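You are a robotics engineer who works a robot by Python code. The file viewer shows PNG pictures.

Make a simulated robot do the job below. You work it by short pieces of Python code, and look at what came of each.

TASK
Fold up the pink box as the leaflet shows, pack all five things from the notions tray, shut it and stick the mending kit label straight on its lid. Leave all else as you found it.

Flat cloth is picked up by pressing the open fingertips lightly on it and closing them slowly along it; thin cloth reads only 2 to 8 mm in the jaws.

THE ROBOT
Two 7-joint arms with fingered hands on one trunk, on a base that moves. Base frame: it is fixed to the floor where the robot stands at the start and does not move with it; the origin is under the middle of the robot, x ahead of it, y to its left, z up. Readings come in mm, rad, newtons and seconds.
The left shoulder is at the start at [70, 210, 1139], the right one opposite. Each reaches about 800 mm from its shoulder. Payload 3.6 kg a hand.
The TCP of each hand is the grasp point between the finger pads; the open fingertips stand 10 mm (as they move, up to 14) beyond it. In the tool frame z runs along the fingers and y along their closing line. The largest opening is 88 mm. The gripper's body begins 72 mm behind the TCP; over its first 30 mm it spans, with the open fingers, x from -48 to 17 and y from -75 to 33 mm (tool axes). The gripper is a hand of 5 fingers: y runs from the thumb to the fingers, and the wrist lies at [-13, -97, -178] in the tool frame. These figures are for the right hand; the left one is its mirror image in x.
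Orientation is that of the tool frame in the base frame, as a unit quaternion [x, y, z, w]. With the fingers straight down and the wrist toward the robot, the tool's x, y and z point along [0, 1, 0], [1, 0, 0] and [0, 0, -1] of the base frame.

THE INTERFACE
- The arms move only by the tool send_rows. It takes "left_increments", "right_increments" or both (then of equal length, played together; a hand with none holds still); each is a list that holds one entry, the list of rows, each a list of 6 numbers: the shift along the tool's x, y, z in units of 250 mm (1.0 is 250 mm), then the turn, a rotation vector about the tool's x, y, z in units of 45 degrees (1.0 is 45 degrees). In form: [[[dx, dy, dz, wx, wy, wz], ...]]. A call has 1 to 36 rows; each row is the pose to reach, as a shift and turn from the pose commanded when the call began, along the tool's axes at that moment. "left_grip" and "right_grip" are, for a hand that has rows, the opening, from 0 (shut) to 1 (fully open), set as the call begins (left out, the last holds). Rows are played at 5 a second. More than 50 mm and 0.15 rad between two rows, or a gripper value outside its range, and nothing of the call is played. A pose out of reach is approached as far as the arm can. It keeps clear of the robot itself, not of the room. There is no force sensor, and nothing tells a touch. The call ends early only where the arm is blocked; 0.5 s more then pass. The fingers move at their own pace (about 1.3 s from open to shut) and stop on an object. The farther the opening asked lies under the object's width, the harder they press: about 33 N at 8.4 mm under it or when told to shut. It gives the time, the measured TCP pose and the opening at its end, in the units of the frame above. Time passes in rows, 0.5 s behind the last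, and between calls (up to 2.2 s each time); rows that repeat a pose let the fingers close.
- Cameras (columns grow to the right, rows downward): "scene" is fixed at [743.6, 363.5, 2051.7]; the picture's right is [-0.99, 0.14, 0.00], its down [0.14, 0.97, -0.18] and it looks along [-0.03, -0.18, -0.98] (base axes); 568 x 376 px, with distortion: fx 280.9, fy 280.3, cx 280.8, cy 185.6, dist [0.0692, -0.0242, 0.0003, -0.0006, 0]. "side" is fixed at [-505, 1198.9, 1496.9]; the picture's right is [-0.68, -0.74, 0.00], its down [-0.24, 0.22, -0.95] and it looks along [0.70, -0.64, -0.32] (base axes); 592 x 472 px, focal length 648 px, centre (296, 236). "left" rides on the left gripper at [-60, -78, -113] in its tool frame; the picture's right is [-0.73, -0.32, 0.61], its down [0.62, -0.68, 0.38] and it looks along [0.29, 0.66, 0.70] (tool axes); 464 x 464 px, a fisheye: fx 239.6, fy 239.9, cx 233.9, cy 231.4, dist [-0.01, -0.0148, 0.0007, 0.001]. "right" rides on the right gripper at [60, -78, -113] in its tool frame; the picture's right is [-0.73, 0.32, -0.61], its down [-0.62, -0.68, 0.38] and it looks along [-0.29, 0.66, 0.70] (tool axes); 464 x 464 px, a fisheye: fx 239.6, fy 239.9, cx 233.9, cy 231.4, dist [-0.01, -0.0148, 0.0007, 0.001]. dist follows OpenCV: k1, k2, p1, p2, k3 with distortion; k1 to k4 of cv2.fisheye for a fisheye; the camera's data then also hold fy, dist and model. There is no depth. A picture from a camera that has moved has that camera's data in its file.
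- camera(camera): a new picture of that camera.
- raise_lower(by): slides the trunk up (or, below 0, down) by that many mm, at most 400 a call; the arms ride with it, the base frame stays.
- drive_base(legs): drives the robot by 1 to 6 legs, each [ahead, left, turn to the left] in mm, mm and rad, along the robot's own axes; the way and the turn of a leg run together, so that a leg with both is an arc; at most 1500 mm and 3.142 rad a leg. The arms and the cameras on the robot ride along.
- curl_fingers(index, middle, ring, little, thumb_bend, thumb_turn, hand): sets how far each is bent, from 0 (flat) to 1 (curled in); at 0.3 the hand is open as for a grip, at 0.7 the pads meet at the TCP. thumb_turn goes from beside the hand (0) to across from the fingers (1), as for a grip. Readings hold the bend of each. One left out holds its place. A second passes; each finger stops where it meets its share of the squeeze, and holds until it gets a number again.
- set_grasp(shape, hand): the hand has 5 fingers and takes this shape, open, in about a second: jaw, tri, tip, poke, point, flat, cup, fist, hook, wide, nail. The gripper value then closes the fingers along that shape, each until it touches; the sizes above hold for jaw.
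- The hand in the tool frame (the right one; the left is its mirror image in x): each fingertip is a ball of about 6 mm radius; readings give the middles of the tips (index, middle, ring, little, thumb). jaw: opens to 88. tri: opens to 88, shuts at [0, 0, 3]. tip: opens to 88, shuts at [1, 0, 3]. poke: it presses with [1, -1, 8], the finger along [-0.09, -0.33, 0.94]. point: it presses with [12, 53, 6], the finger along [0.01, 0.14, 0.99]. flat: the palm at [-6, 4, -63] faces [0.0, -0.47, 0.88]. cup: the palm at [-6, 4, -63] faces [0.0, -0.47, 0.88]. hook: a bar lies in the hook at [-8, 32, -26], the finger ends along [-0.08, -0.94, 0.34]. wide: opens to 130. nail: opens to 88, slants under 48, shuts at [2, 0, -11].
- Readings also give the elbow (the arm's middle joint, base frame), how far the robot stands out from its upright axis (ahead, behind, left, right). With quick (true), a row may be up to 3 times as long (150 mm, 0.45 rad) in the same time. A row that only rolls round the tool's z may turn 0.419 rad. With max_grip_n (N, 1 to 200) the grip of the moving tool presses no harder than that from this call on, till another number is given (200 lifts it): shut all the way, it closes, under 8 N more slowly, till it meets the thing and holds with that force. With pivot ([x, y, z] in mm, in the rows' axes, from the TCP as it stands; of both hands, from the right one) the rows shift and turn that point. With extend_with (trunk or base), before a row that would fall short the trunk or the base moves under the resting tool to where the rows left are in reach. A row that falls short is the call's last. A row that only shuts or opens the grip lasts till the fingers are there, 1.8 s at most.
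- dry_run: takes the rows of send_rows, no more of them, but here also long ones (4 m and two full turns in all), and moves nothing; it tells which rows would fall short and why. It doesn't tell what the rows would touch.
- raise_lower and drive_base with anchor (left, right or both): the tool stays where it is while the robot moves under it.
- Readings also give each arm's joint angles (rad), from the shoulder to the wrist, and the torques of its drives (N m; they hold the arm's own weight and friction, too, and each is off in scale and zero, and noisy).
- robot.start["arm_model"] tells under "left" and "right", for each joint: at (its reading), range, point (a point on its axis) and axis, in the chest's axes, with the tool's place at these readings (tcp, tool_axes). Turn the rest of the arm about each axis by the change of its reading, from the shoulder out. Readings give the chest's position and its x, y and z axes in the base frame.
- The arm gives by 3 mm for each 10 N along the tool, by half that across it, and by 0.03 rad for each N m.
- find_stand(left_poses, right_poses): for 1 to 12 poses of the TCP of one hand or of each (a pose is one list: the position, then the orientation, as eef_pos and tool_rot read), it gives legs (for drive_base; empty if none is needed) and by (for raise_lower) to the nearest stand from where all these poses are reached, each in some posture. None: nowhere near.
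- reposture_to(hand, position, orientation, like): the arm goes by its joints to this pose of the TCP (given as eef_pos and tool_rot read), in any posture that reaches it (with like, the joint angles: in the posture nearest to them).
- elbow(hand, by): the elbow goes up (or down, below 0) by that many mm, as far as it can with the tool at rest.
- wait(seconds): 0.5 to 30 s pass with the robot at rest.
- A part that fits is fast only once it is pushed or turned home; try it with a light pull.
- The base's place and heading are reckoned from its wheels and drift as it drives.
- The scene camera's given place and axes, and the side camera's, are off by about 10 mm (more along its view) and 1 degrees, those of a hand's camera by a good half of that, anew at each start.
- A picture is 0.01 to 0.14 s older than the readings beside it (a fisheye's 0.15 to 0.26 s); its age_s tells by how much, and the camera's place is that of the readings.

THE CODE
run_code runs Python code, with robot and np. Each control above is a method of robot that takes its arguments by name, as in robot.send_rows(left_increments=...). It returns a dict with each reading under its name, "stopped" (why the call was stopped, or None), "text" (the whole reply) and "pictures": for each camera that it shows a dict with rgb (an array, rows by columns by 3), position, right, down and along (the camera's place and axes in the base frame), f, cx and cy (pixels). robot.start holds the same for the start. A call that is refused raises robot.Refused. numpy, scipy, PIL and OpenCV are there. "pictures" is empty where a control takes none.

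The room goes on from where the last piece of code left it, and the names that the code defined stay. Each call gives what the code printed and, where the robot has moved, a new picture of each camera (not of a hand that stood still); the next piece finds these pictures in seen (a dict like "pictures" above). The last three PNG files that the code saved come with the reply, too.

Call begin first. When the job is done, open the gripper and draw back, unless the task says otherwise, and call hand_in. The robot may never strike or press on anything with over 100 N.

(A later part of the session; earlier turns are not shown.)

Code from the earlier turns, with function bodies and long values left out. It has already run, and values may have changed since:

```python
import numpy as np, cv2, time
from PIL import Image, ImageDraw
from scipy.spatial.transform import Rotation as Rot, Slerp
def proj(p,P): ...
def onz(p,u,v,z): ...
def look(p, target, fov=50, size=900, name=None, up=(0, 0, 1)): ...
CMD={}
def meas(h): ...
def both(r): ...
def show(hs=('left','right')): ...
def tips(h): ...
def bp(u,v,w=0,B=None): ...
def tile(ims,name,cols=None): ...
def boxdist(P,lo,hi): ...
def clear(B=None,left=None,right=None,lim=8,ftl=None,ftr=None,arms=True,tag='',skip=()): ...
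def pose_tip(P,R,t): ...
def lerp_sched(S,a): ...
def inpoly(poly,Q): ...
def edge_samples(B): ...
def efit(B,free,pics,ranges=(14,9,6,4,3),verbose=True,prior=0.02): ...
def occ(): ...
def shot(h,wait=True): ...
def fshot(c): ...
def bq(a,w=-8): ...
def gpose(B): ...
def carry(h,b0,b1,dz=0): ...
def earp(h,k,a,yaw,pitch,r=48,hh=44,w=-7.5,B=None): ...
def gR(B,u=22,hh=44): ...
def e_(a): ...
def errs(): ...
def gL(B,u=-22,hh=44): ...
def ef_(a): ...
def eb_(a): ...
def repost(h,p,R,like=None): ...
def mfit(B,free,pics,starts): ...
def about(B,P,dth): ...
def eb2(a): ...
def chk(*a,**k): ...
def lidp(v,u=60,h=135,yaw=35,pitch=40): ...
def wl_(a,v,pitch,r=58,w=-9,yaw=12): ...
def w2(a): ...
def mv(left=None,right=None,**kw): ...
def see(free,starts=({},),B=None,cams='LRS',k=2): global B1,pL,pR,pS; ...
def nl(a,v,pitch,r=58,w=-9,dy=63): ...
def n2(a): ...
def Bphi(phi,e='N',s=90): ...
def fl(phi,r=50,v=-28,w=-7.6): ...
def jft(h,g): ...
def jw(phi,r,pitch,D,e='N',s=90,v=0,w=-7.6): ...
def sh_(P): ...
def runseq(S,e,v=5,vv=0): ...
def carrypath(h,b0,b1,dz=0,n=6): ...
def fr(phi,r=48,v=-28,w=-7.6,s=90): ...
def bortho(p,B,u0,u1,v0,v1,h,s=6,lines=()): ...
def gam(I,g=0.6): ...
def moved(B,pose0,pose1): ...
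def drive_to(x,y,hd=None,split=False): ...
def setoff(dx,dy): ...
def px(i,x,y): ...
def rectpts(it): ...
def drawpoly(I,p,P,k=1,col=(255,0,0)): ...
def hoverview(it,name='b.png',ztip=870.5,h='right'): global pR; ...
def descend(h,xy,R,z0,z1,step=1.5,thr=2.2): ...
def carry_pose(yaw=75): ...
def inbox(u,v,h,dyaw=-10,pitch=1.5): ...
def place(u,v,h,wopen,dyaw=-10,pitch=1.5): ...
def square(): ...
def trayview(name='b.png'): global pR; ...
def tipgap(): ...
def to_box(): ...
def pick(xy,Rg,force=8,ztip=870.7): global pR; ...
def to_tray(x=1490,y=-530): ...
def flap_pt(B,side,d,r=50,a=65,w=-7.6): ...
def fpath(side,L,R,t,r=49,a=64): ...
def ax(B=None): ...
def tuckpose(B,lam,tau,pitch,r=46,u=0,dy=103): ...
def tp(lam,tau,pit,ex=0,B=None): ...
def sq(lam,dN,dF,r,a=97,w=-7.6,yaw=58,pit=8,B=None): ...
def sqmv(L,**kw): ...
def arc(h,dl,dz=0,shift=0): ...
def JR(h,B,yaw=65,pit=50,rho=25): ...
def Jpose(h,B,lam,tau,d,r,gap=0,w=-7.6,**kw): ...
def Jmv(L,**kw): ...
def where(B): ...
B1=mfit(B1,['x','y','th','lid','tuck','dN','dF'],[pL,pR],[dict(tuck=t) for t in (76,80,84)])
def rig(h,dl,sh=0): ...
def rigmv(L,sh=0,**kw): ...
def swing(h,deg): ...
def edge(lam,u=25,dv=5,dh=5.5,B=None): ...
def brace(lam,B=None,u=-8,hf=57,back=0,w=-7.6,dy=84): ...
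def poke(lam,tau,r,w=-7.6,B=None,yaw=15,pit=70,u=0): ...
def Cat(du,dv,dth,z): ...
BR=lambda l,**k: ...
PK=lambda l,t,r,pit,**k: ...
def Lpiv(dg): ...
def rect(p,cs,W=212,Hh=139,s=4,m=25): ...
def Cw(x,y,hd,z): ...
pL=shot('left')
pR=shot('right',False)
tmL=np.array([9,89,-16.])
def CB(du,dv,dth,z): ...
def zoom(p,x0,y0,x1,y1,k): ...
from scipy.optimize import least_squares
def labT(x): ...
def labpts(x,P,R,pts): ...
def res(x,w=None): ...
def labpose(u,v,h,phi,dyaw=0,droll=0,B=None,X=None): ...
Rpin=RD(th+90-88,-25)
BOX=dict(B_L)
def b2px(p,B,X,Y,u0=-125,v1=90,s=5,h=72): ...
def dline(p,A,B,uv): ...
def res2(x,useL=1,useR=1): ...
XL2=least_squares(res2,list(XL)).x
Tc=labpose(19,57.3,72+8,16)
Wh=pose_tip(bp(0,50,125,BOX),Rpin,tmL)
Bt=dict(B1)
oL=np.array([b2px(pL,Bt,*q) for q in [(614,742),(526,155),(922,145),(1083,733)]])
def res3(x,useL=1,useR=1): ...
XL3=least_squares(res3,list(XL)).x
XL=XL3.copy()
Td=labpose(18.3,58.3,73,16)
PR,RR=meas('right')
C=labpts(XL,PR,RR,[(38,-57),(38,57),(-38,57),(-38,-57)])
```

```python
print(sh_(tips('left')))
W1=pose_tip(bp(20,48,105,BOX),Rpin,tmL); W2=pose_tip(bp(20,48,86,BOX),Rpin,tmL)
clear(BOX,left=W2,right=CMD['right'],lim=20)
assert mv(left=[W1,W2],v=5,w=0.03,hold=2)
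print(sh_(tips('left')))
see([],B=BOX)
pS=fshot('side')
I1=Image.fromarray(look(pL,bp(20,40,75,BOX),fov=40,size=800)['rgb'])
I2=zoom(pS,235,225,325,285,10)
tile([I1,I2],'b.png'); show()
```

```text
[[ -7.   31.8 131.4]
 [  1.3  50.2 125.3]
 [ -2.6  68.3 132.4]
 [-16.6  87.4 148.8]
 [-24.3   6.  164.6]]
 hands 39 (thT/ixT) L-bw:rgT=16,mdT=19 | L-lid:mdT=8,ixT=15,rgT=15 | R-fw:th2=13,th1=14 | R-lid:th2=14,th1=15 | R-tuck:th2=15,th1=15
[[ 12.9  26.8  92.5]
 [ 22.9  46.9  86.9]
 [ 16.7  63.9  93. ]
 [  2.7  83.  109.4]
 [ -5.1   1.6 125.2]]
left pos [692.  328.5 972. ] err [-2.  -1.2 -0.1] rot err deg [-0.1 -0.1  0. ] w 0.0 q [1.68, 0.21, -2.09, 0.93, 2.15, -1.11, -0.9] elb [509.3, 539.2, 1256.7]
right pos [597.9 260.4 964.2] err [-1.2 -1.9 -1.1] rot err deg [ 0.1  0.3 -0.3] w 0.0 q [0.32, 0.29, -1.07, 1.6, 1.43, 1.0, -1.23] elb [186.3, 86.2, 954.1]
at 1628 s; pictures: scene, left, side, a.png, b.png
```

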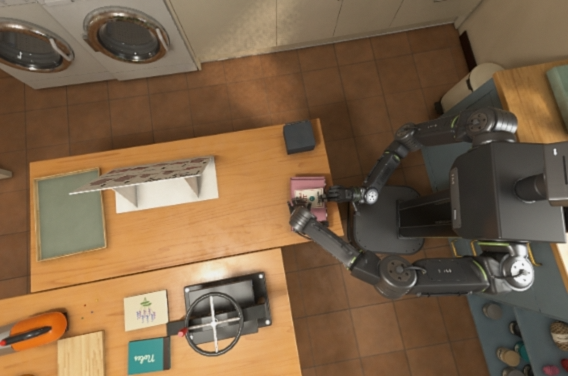

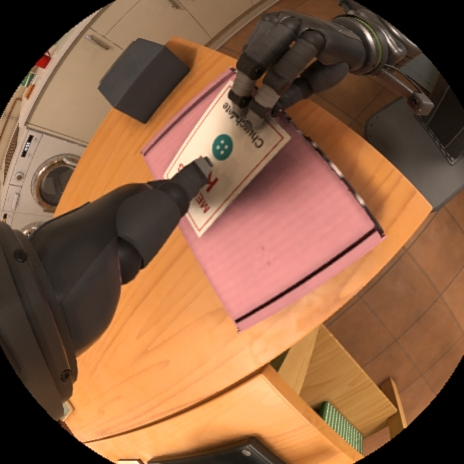

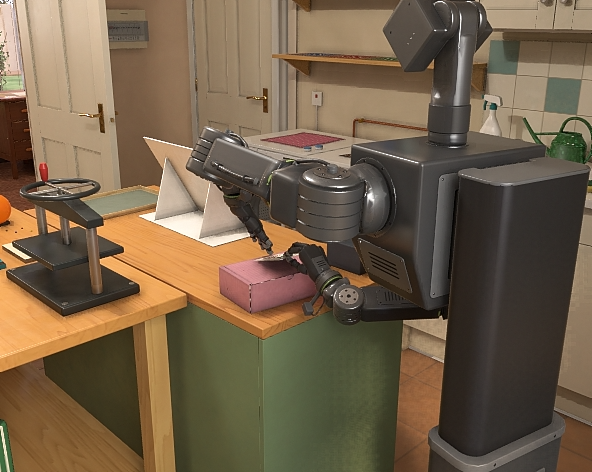

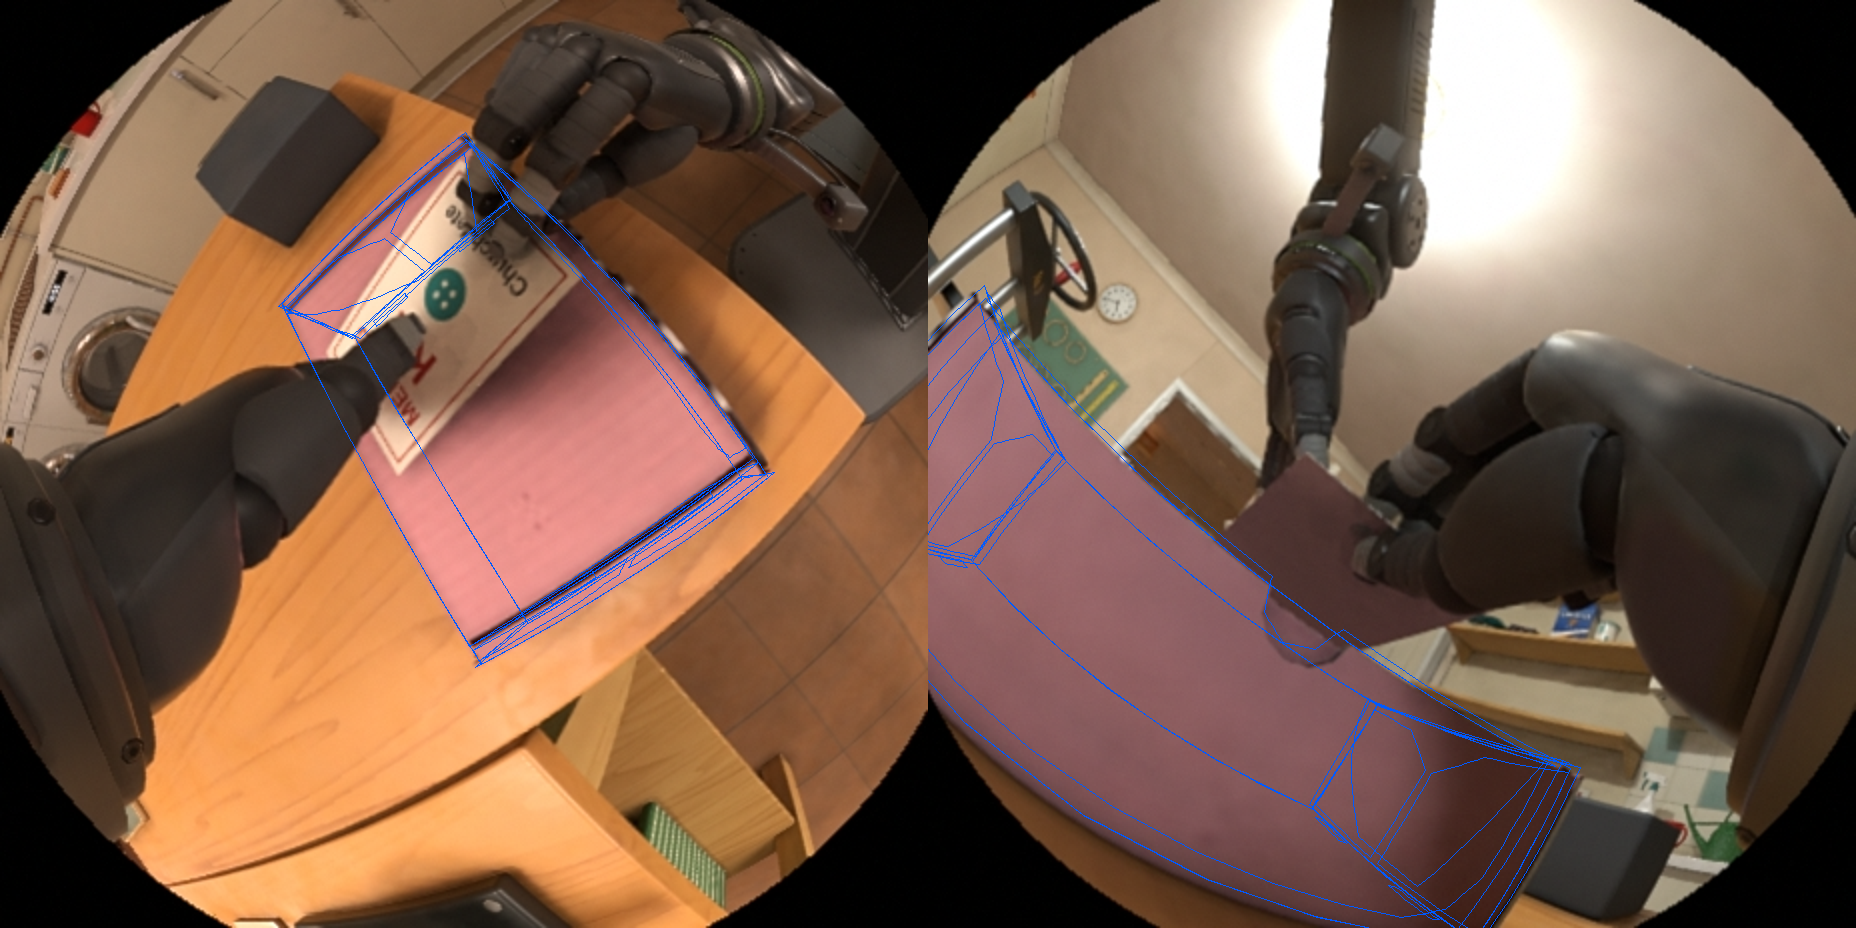

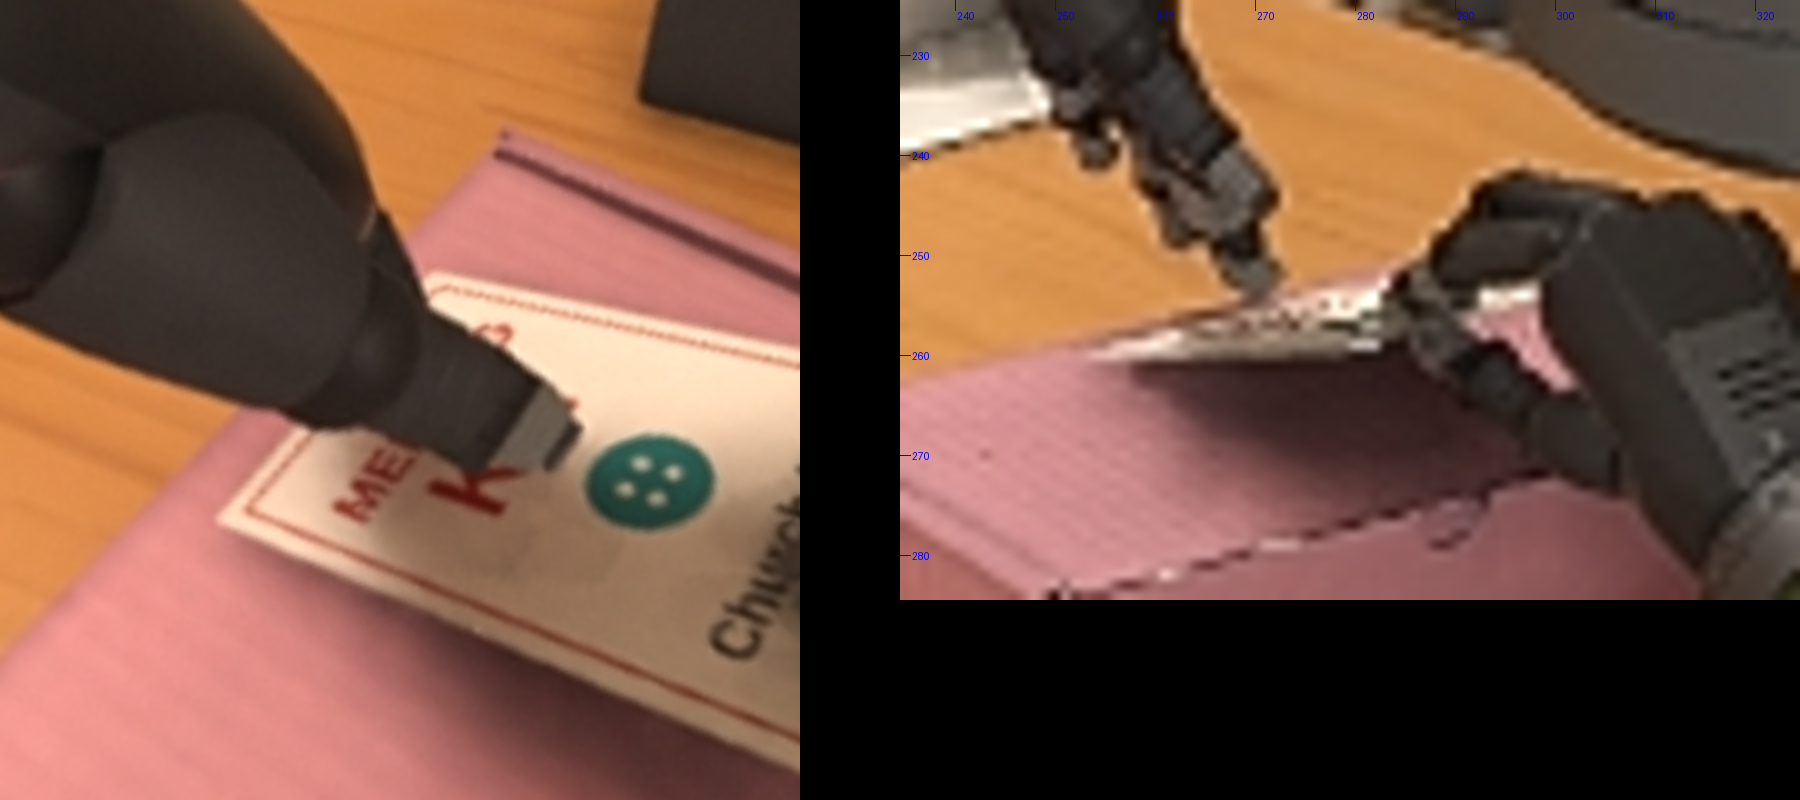

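```python
U,V,H=ax(BOX)
Rpin2=Rot.from_rotvec(-U*np.radians(10))*Rpin
W2=pose_tip(bp(18,49.5,86,BOX),Rpin2,tmL)
assert mv(left=[W2],v=3,w=0.03,hold=1)
Te=(CMD['right'][0]+np.array([0,0,-1.0]),CMD['right'][1])
assert mv(right=[Te],v=2,w=0.01,hold=1)
def tipL_tool():
    P,R=meas('left'); return R.inv().apply(tips('left')-P)
print(sh_(tips('left'))); t0=tipL_tool(); print(t0[:3])
log=[]
for h in (82,80,78.5,77):
    W=pose_tip(bp(18,49.5,h,BOX),Rpin2,tmL)
    assert mv(left=[W],v=2,w=0.01,hold=1)
    print(h,sh_(tips('left'))[1],(tipL_tool()-t0)[:3].ravel())
see([],B=BOX)
bortho(pL,BOX,-125,125,-90,90,72,5).save('b.png')
tile([Image.fromarray(look(pL,bp(20,40,75,BOX),fov=40,size=800)['rgb']),zoom(pS,235,225,325,285,10)],'c.png'); show()
```

```text
[[  8.   30.8  94.6]
 [ 19.6  49.1  87.4]
 [ 13.4  66.9  90.6]
 [ -0.7  88.5 103.4]
 [ -8.1  11.1 133.2]]
[[ -9.1  77.1 -15.7]
 [  9.6  90.  -17.4]
 [ 26.9  82.4 -20.6]]
82 [19.1 51.8 83.7] [-0.7  0.6 -1.5  0.   0.   0.   0.   0.   0. ]
80 [19.  48.9 82.3] [-0.6  2.7 -2.8  0.   0.   0.   0.   0.   0. ]
78.5 [19.7 48.5 79.8] [-0.4  1.3 -1.7 -0.   0.  -0.   0.   0.  -0. ]
77 [19.6 48.9 79.1] [-0.4  1.3 -1.7  0.   0.   0.   0.   0.   0. ]
left pos [698.3 330.7 966.4] err [-1.6  0.1  1.5] rot err deg [ 0.2 -0.1  0.2] w 0.0 q [1.55, -0.05, -2.27, 0.33, 2.49, -1.42, -1.19] elb [489.2, 467.1, 1209.8]
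right pos [598.5 261.3 963.9] err [-0.6 -1.  -0.4] rot err deg [ 0.1  0.2 -0.1] w 0.0 q [0.32, 0.28, -1.07, 1.59, 1.42, 1.0, -1.22] elb [181.3, 86.4, 955.4]
at 1635 s; pictures: scene, left, side, a.png, b.png, c.png
```

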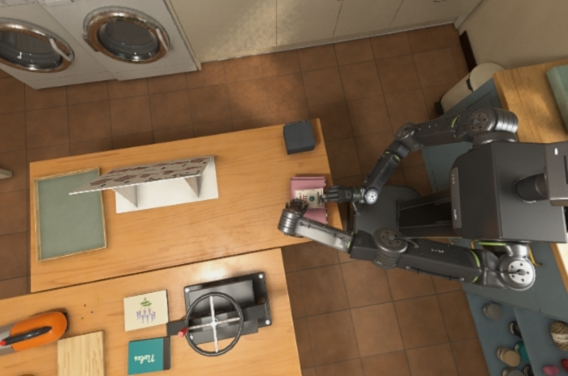

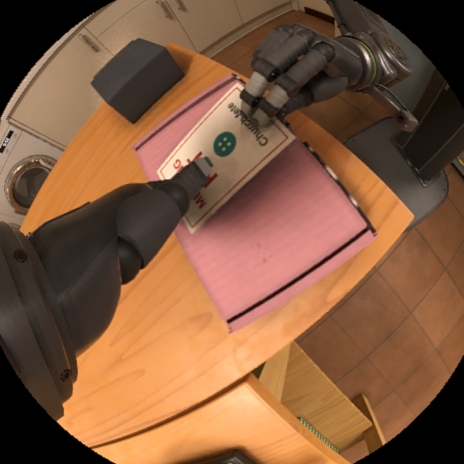

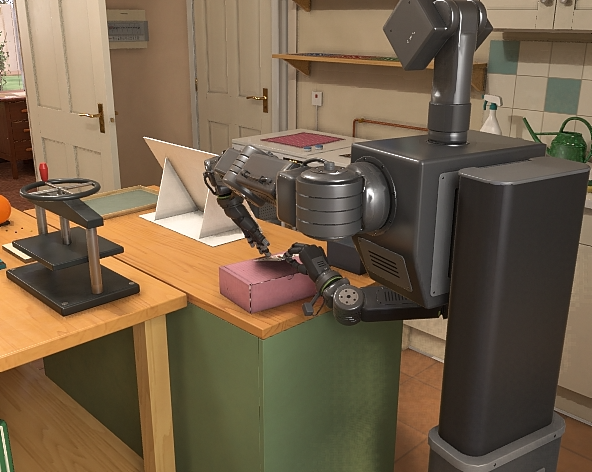

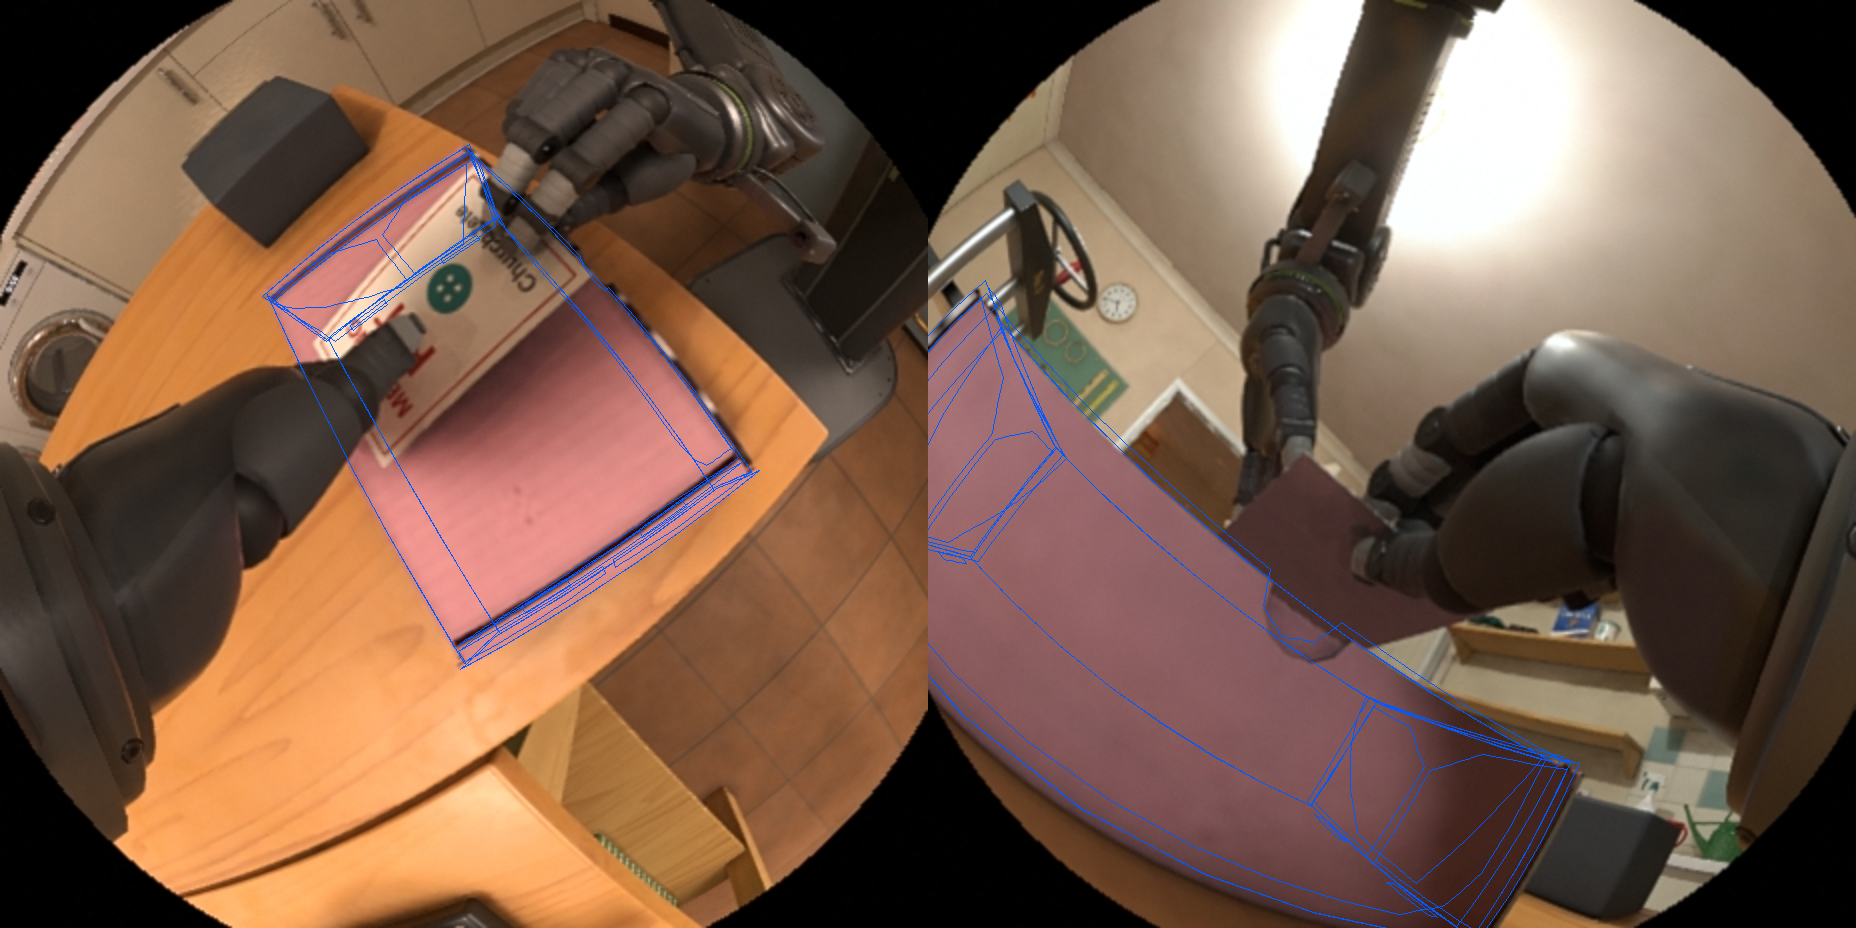

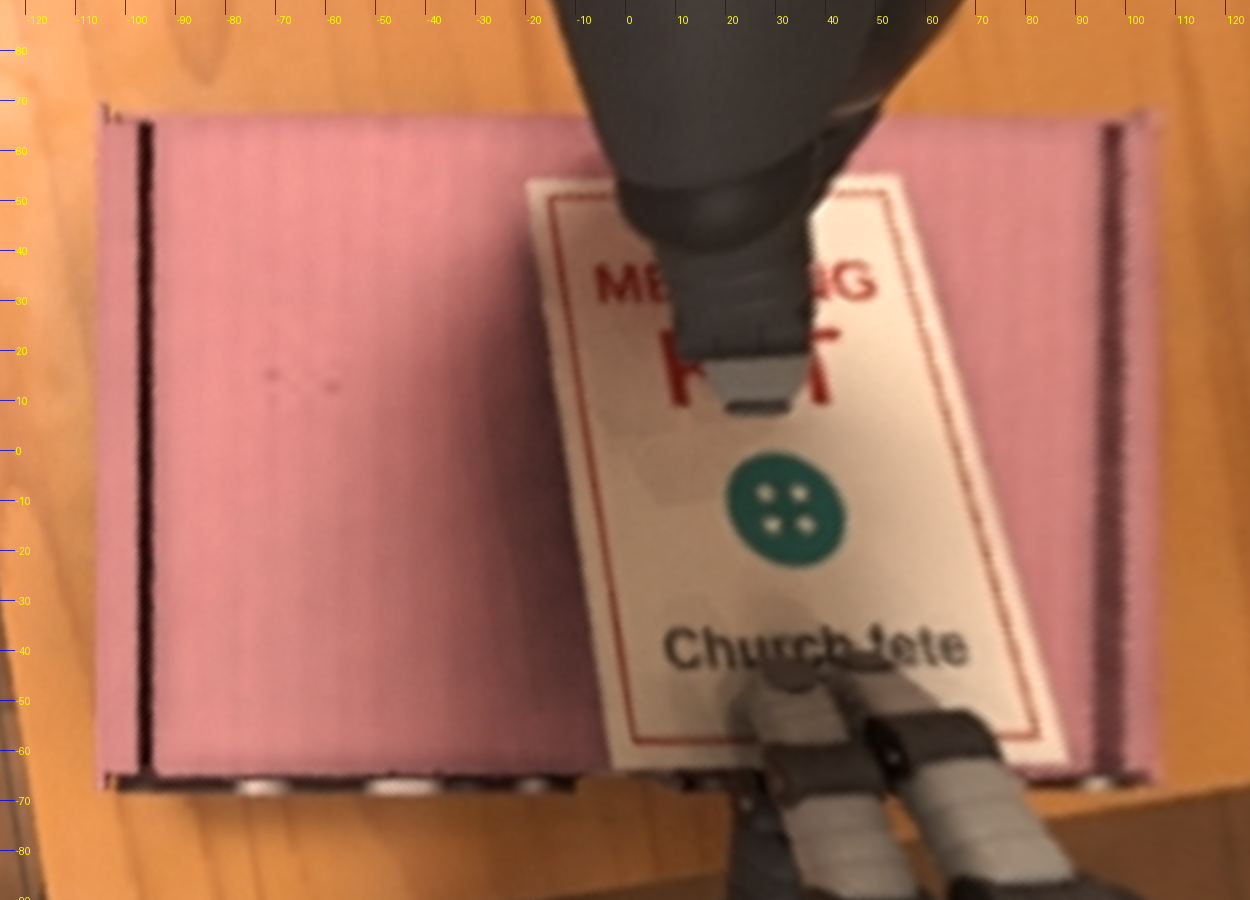

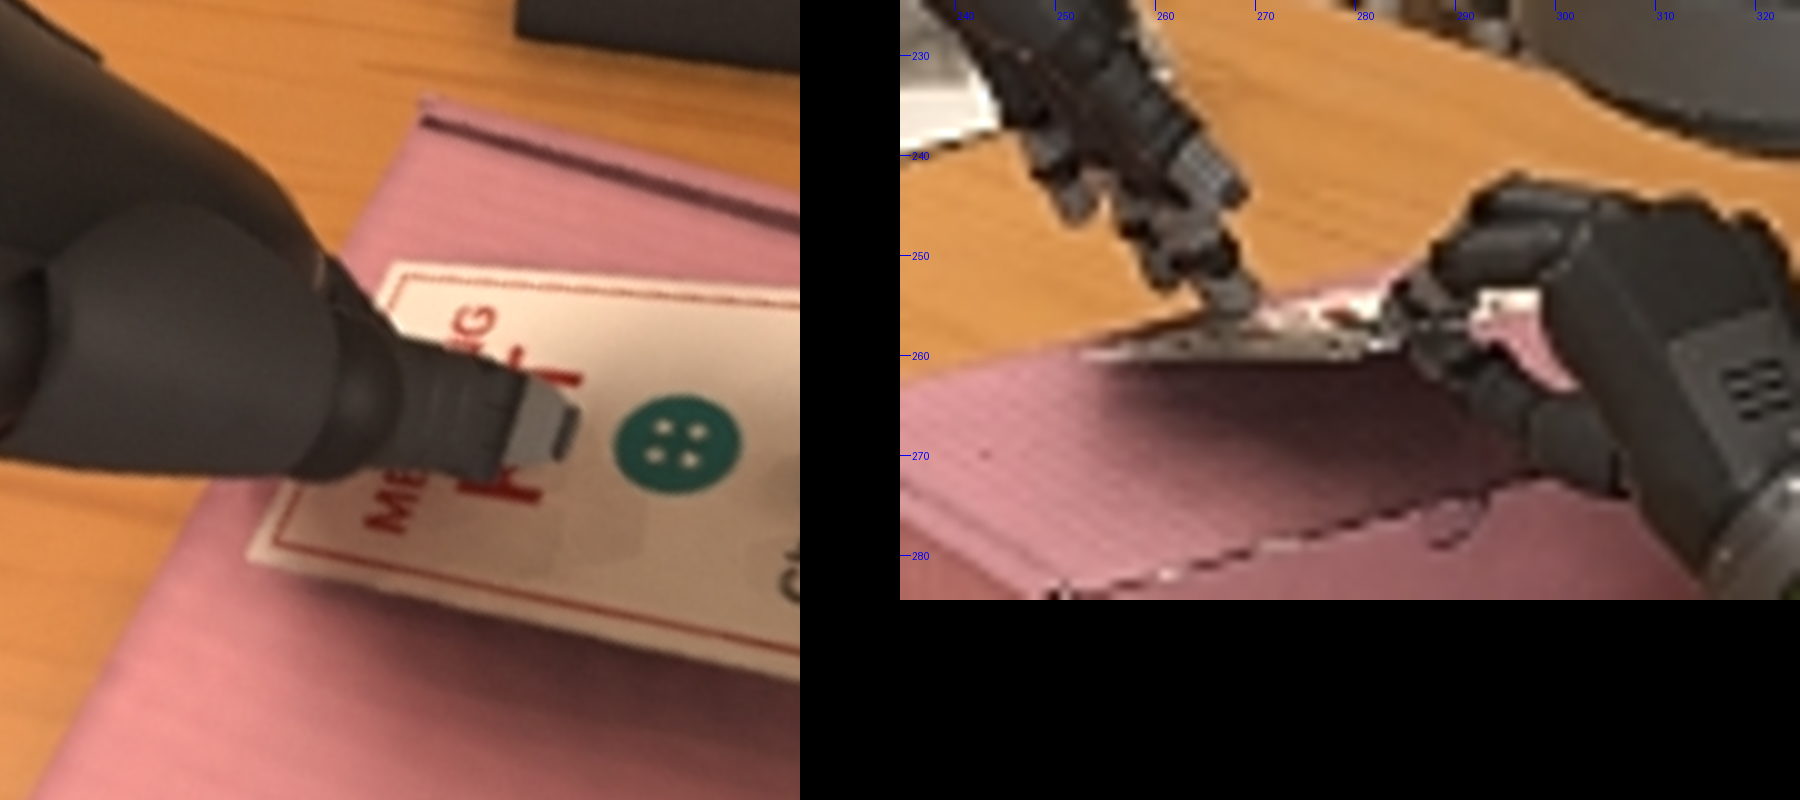

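```python
zoom(pR,120,210,300,345,6).save('a.png')
oL=np.array([b2px(pL,BOX,*q) for q in [(611,768),(526,180),(902,174),(1069,764)]])
PR,RR=meas('right')
s=least_squares(res3,list(XL),kwargs=dict(useR=0.001)); W,H=75.4,113.5
print(s.x,np.round(s.fun,1)); print(sh_(labpts(s.x,PR,RR,[(W/2,-H/2),(W/2,H/2),(-W/2,H/2),(-W/2,-H/2)])))
print(sh_(tips('left'))); print(sh_(tips('right'))); print(sh_(pL['position']))
r=robot.wait(seconds=0.5); both(r); print(r['text'][:2500])
```

```text
[-3.  -4.6 48.9  4.3 -0.9  1.7] [ 0.   0.  -0.  -0.   0.  -0.  -0.   0.1  0.1 -0.1 -0.2  0.   0.2 -0.  -0.1]
[[-17.4 -53.5 101.9]
 [-18.3  55.1  68.7]
 [ 57.1  56.   69.7]
 [ 58.  -52.5 102.9]]
[[  9.9  30.6  87.2]
 [ 19.6  49.   78.9]
 [ 13.4  66.8  82.1]
 [ -0.6  88.4  94.9]
 [ -8.   11.  124.7]]
[[  10.   -42.1  104.4]
 [  23.7  -41.3  104.7]
 [  40.4  -99.2  109.7]
 [  51.3 -102.9  110.5]
 [  17.3  -43.2   96.3]]
[[-89.1  -3.2 250.1]]
time_s: 1635.7
left_eef_pos: [698.3, 330.7, 966.5]
left_tool_rot: [0.968, -0.089, -0.068, -0.226]
left_grip_width: 0.0
left_shape: flat
left_bend: [0.01, 0.0, 0.0, 0.0, 0.7, 0.0]
left_fingertips: [[-8.9, 78.7, -17.9], [9.6, 90.0, -17.4], [26.9, 82.4, -20.6], [46.5, 63.5, -29.8], [-34.5, 46.9, -39.7]]
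left_joint angles: [1.548, -0.047, -2.272, 0.326, 2.492, -1.421, -1.189]
left_joint torques: [18.52, 0.1, 2.18, -3.45, 0.23, -0.22, 0.08]
left_elbow: [489.2, 467.1, 1209.8]
right_eef_pos: [598.5, 261.3, 963.9]
right_tool_rot: [0.585, 0.518, 0.396, 0.483]
right_grip_width: 0.0
right_shape: tri
right_bend: [0.7, 0.7, 1.0, 1.0, 0.7, 1.0]
right_fingertips: [[7.7, 4.5, 2.7], [-6.0, 4.4, 3.1], [-20.8, -4.2, -54.9], [-31.6, -4.7, -59.0], [0.7, -4.0, 3.2]]
right_joint angles: [0.316, 0.284, -1.072, 1.587, 1.417, 1.002, -1.218]
right_joint torques: [8.8, -1.73, 1.98, 4.11, -0.57, 0.27, 0.01]
right_elbow: [181.3, 86.4, 955.4]
trunk travel left (down, up): [-773.0, 167.0]
robot x, y, heading: [85.5, 399.5, -0.254]
stands out: [706.0, 267.0, 273.0, 344.0]
chest position: [84.6, 394.6, 1238.8]
chest axes: [[0.9673, -0.2537, -0.0015], [0.2537, 0.9673, 0.0001], [0.0014, -0.0004, 1.0]]
at 1636 s; pictures: scene, side, a.png
```

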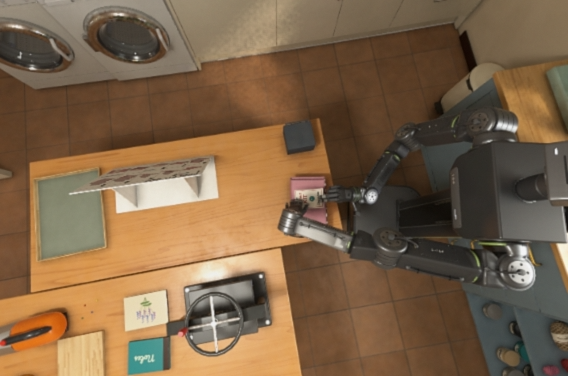

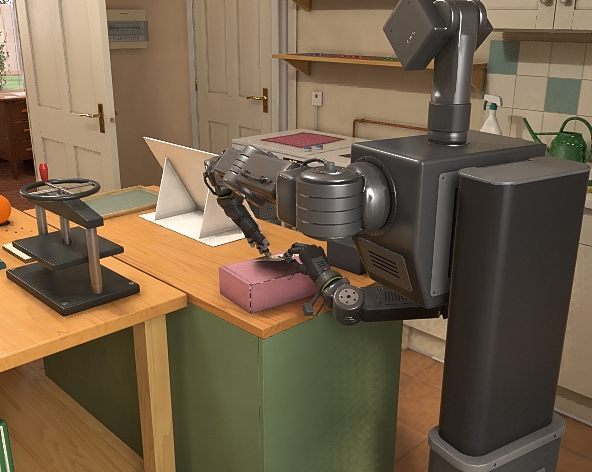

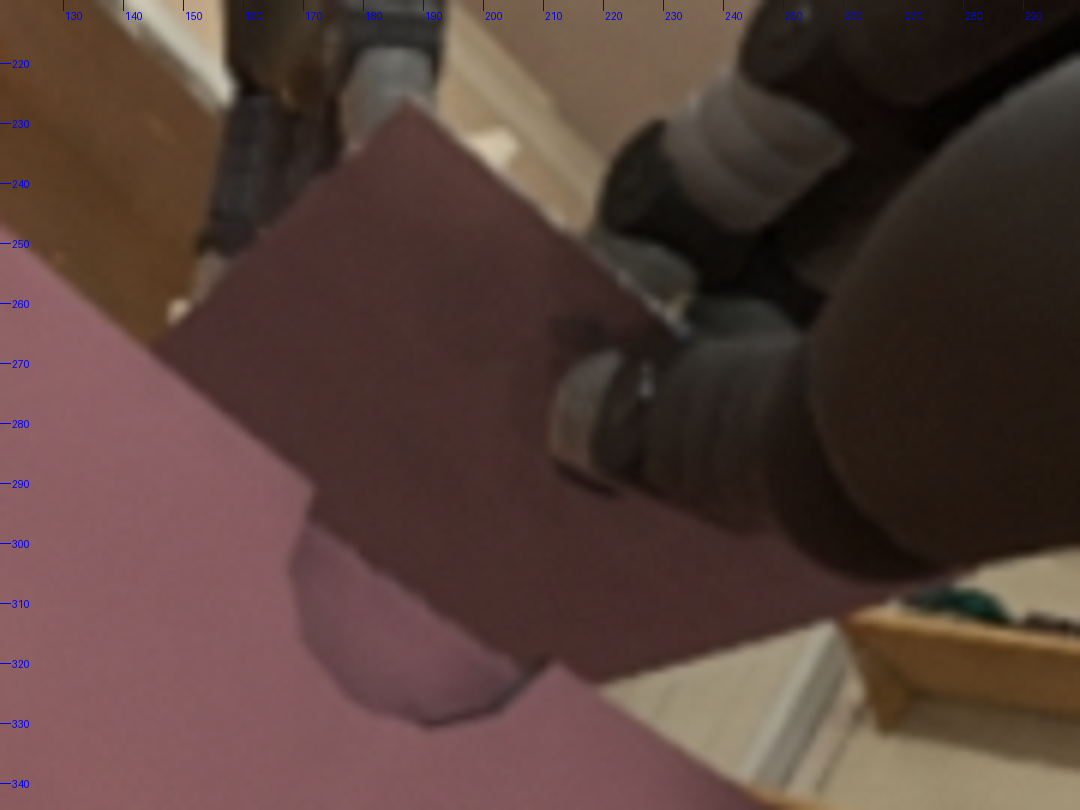

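```python
pL0=pL
for h in (75.5,74):
    W=pose_tip(bp(18,49.5,h,BOX),Rpin2,tmL)
    assert mv(left=[W],v=2,w=0.01,hold=1)
    print(h,sh_(tips('left'))[1],(tipL_tool()-t0)[:3].ravel())
see([],B=BOX)
bortho(pL,BOX,-125,125,-90,90,72,5).save('b.png')
tile([zoom(pR,120,210,300,345,5),zoom(pS,235,225,325,285,10)],'c.png'); show()
```

```text
75.5 [17.1 49.7 74.2] [-1.4  0.1 -0.1 -0.9 -1.3  2.7  0.   0.  -0. ]
74 [20.  49.4 75.1] [ 0.3 -0.5 -0.5 -1.2  1.1 -0.2  0.   0.  -0. ]
left pos [699.9 331.1 962.4] err [-0.   0.5  0.5] rot err deg [-0.2 -0.2  0.2] w 0.0 q [1.55, -0.09, -2.52, 0.28, 2.76, -1.42, -1.24] elb [485.6, 461.7, 1208.4]
right pos [598.4 261.2 963.9] err [-0.1 -0.1  0. ] rot err deg [ 0.   0.1 -0.2] w 0.0 q [0.32, 0.28, -1.07, 1.59, 1.42, 1.0, -1.22] elb [183.5, 87.1, 954.9]
at 1639 s; pictures: scene, left, side, a.png, b.png, c.png
```

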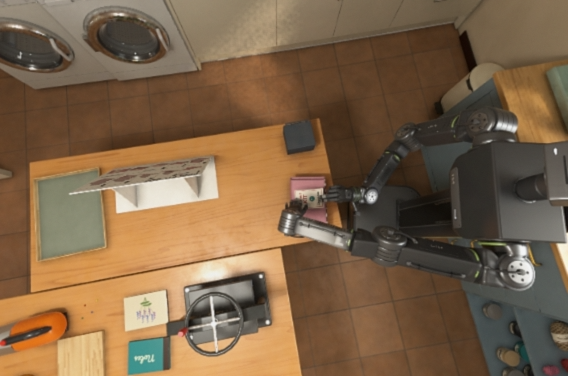

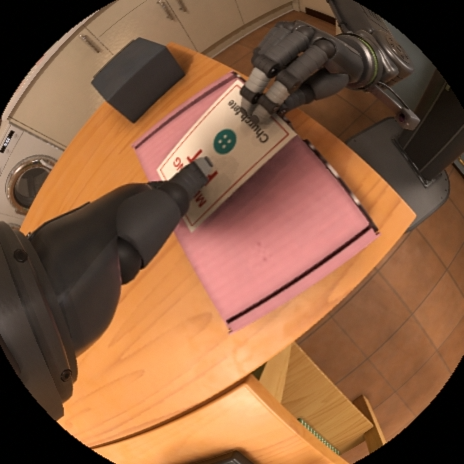

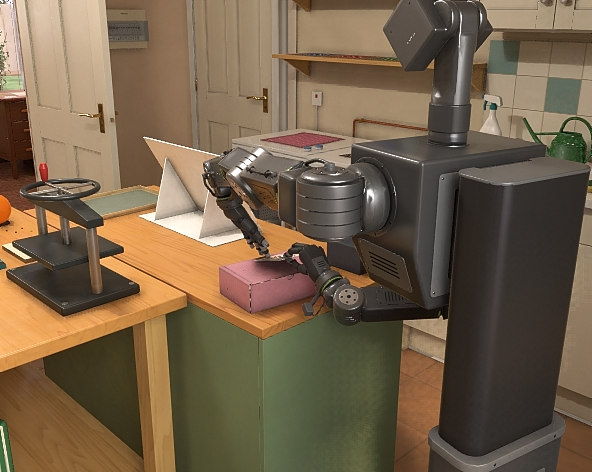

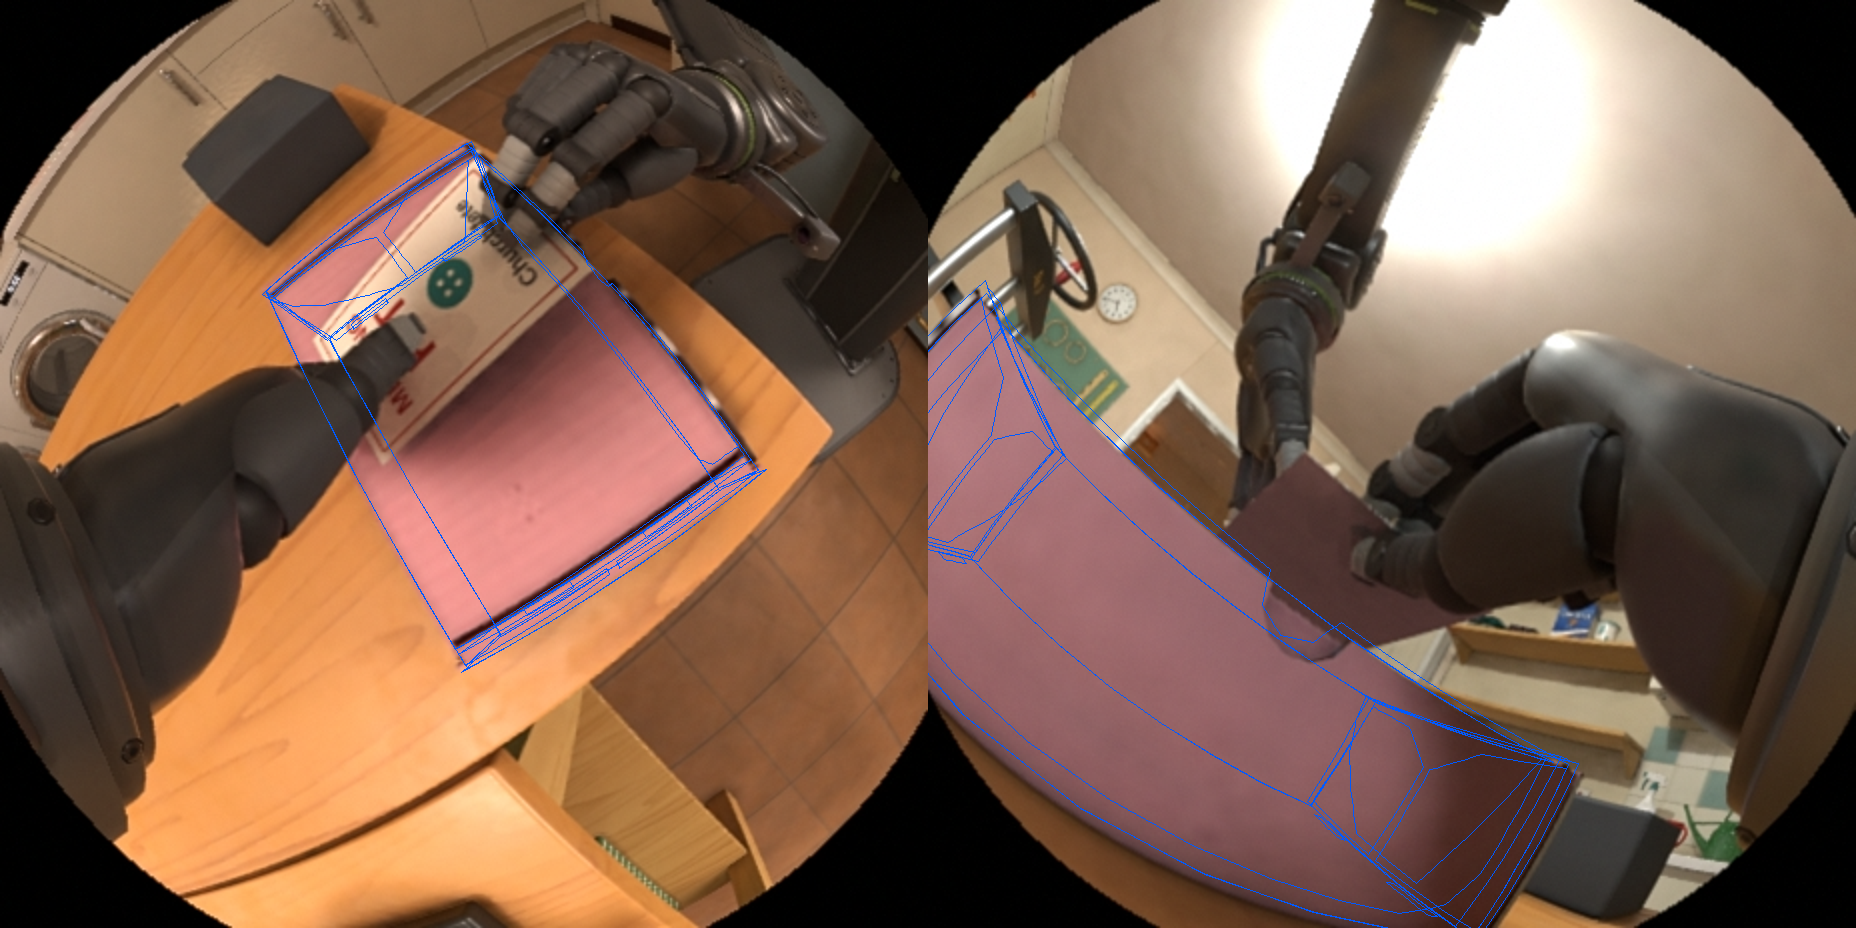

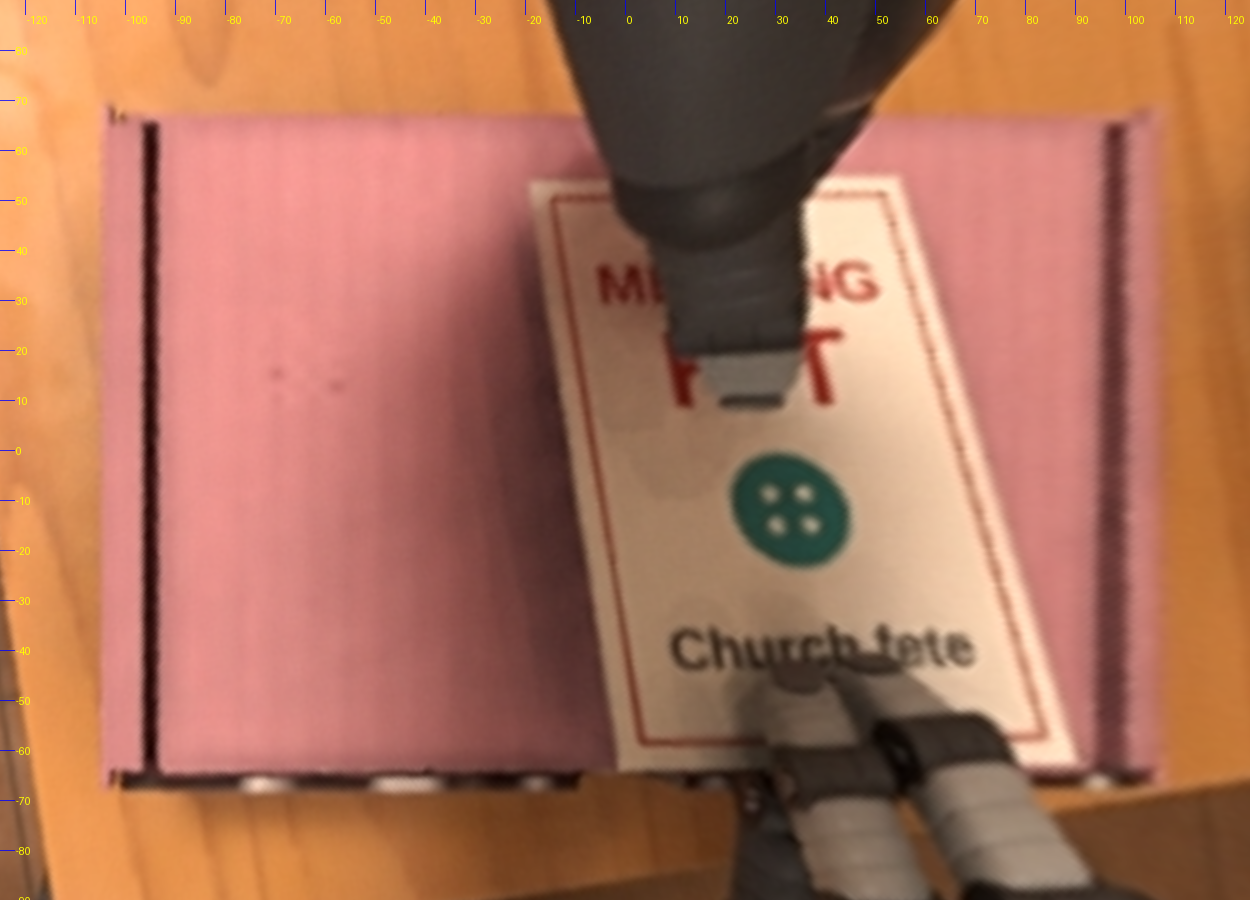

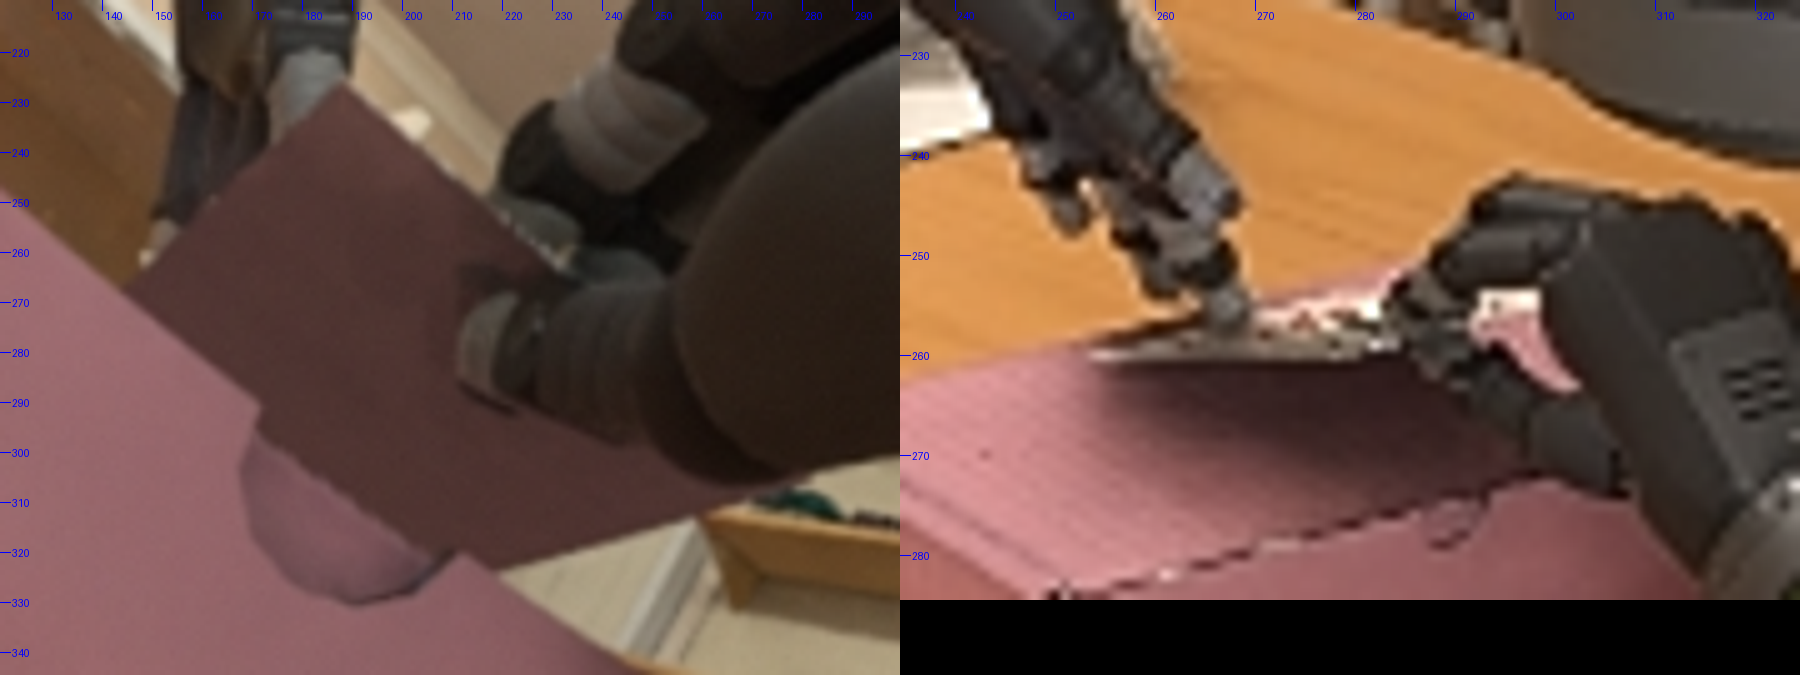

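```python
r=robot.curl_fingers(index=0.55,middle=0.55,hand='right'); both(r)
r=robot.wait(seconds=0.5); both(r)
print(r['right_bend'],r['right_fingertips']); print(sh_(tips('right')))
see([],B=BOX)
bortho(pL,BOX,-125,125,-90,90,72,5).save('b.png')
tile([zoom(pR,120,210,300,345,5),zoom(pS,235,225,325,285,10)],'c.png'); show()
```

```text
[0.61, 0.61, 1.0, 1.0, 0.7, 1.0] [[9.1, 15.1, 3.3], [-3.7, 15.4, 4.5], [-20.8, -4.2, -54.9], [-30.4, -4.6, -58.6], [0.7, -4.0, 3.2]]
[[   8.3  -39.3  114.6]
 [  21.   -37.7  115.1]
 [  40.1  -99.4  109.5]
 [  49.8 -102.9  110.3]
 [  17.5  -43.3   96.3]]
left pos [699.6 331.9 963.6] err [-0.1  0.2  0. ] rot err deg [0. 0. 0.] w 0.0 q [1.56, -0.08, -2.52, 0.29, 2.76, -1.41, -1.24] elb [485.9, 463.9, 1209.8]
right pos [598.4 261.2 963.9] err [0. 0. 0.] rot err deg [-0.  -0.1  0.2] w 10.1 q [0.32, 0.29, -1.07, 1.59, 1.42, 1.0, -1.22] elb [183.5, 87.1, 954.9]
at 1642 s; pictures: scene, right, side, a.png, b.png, c.png
```

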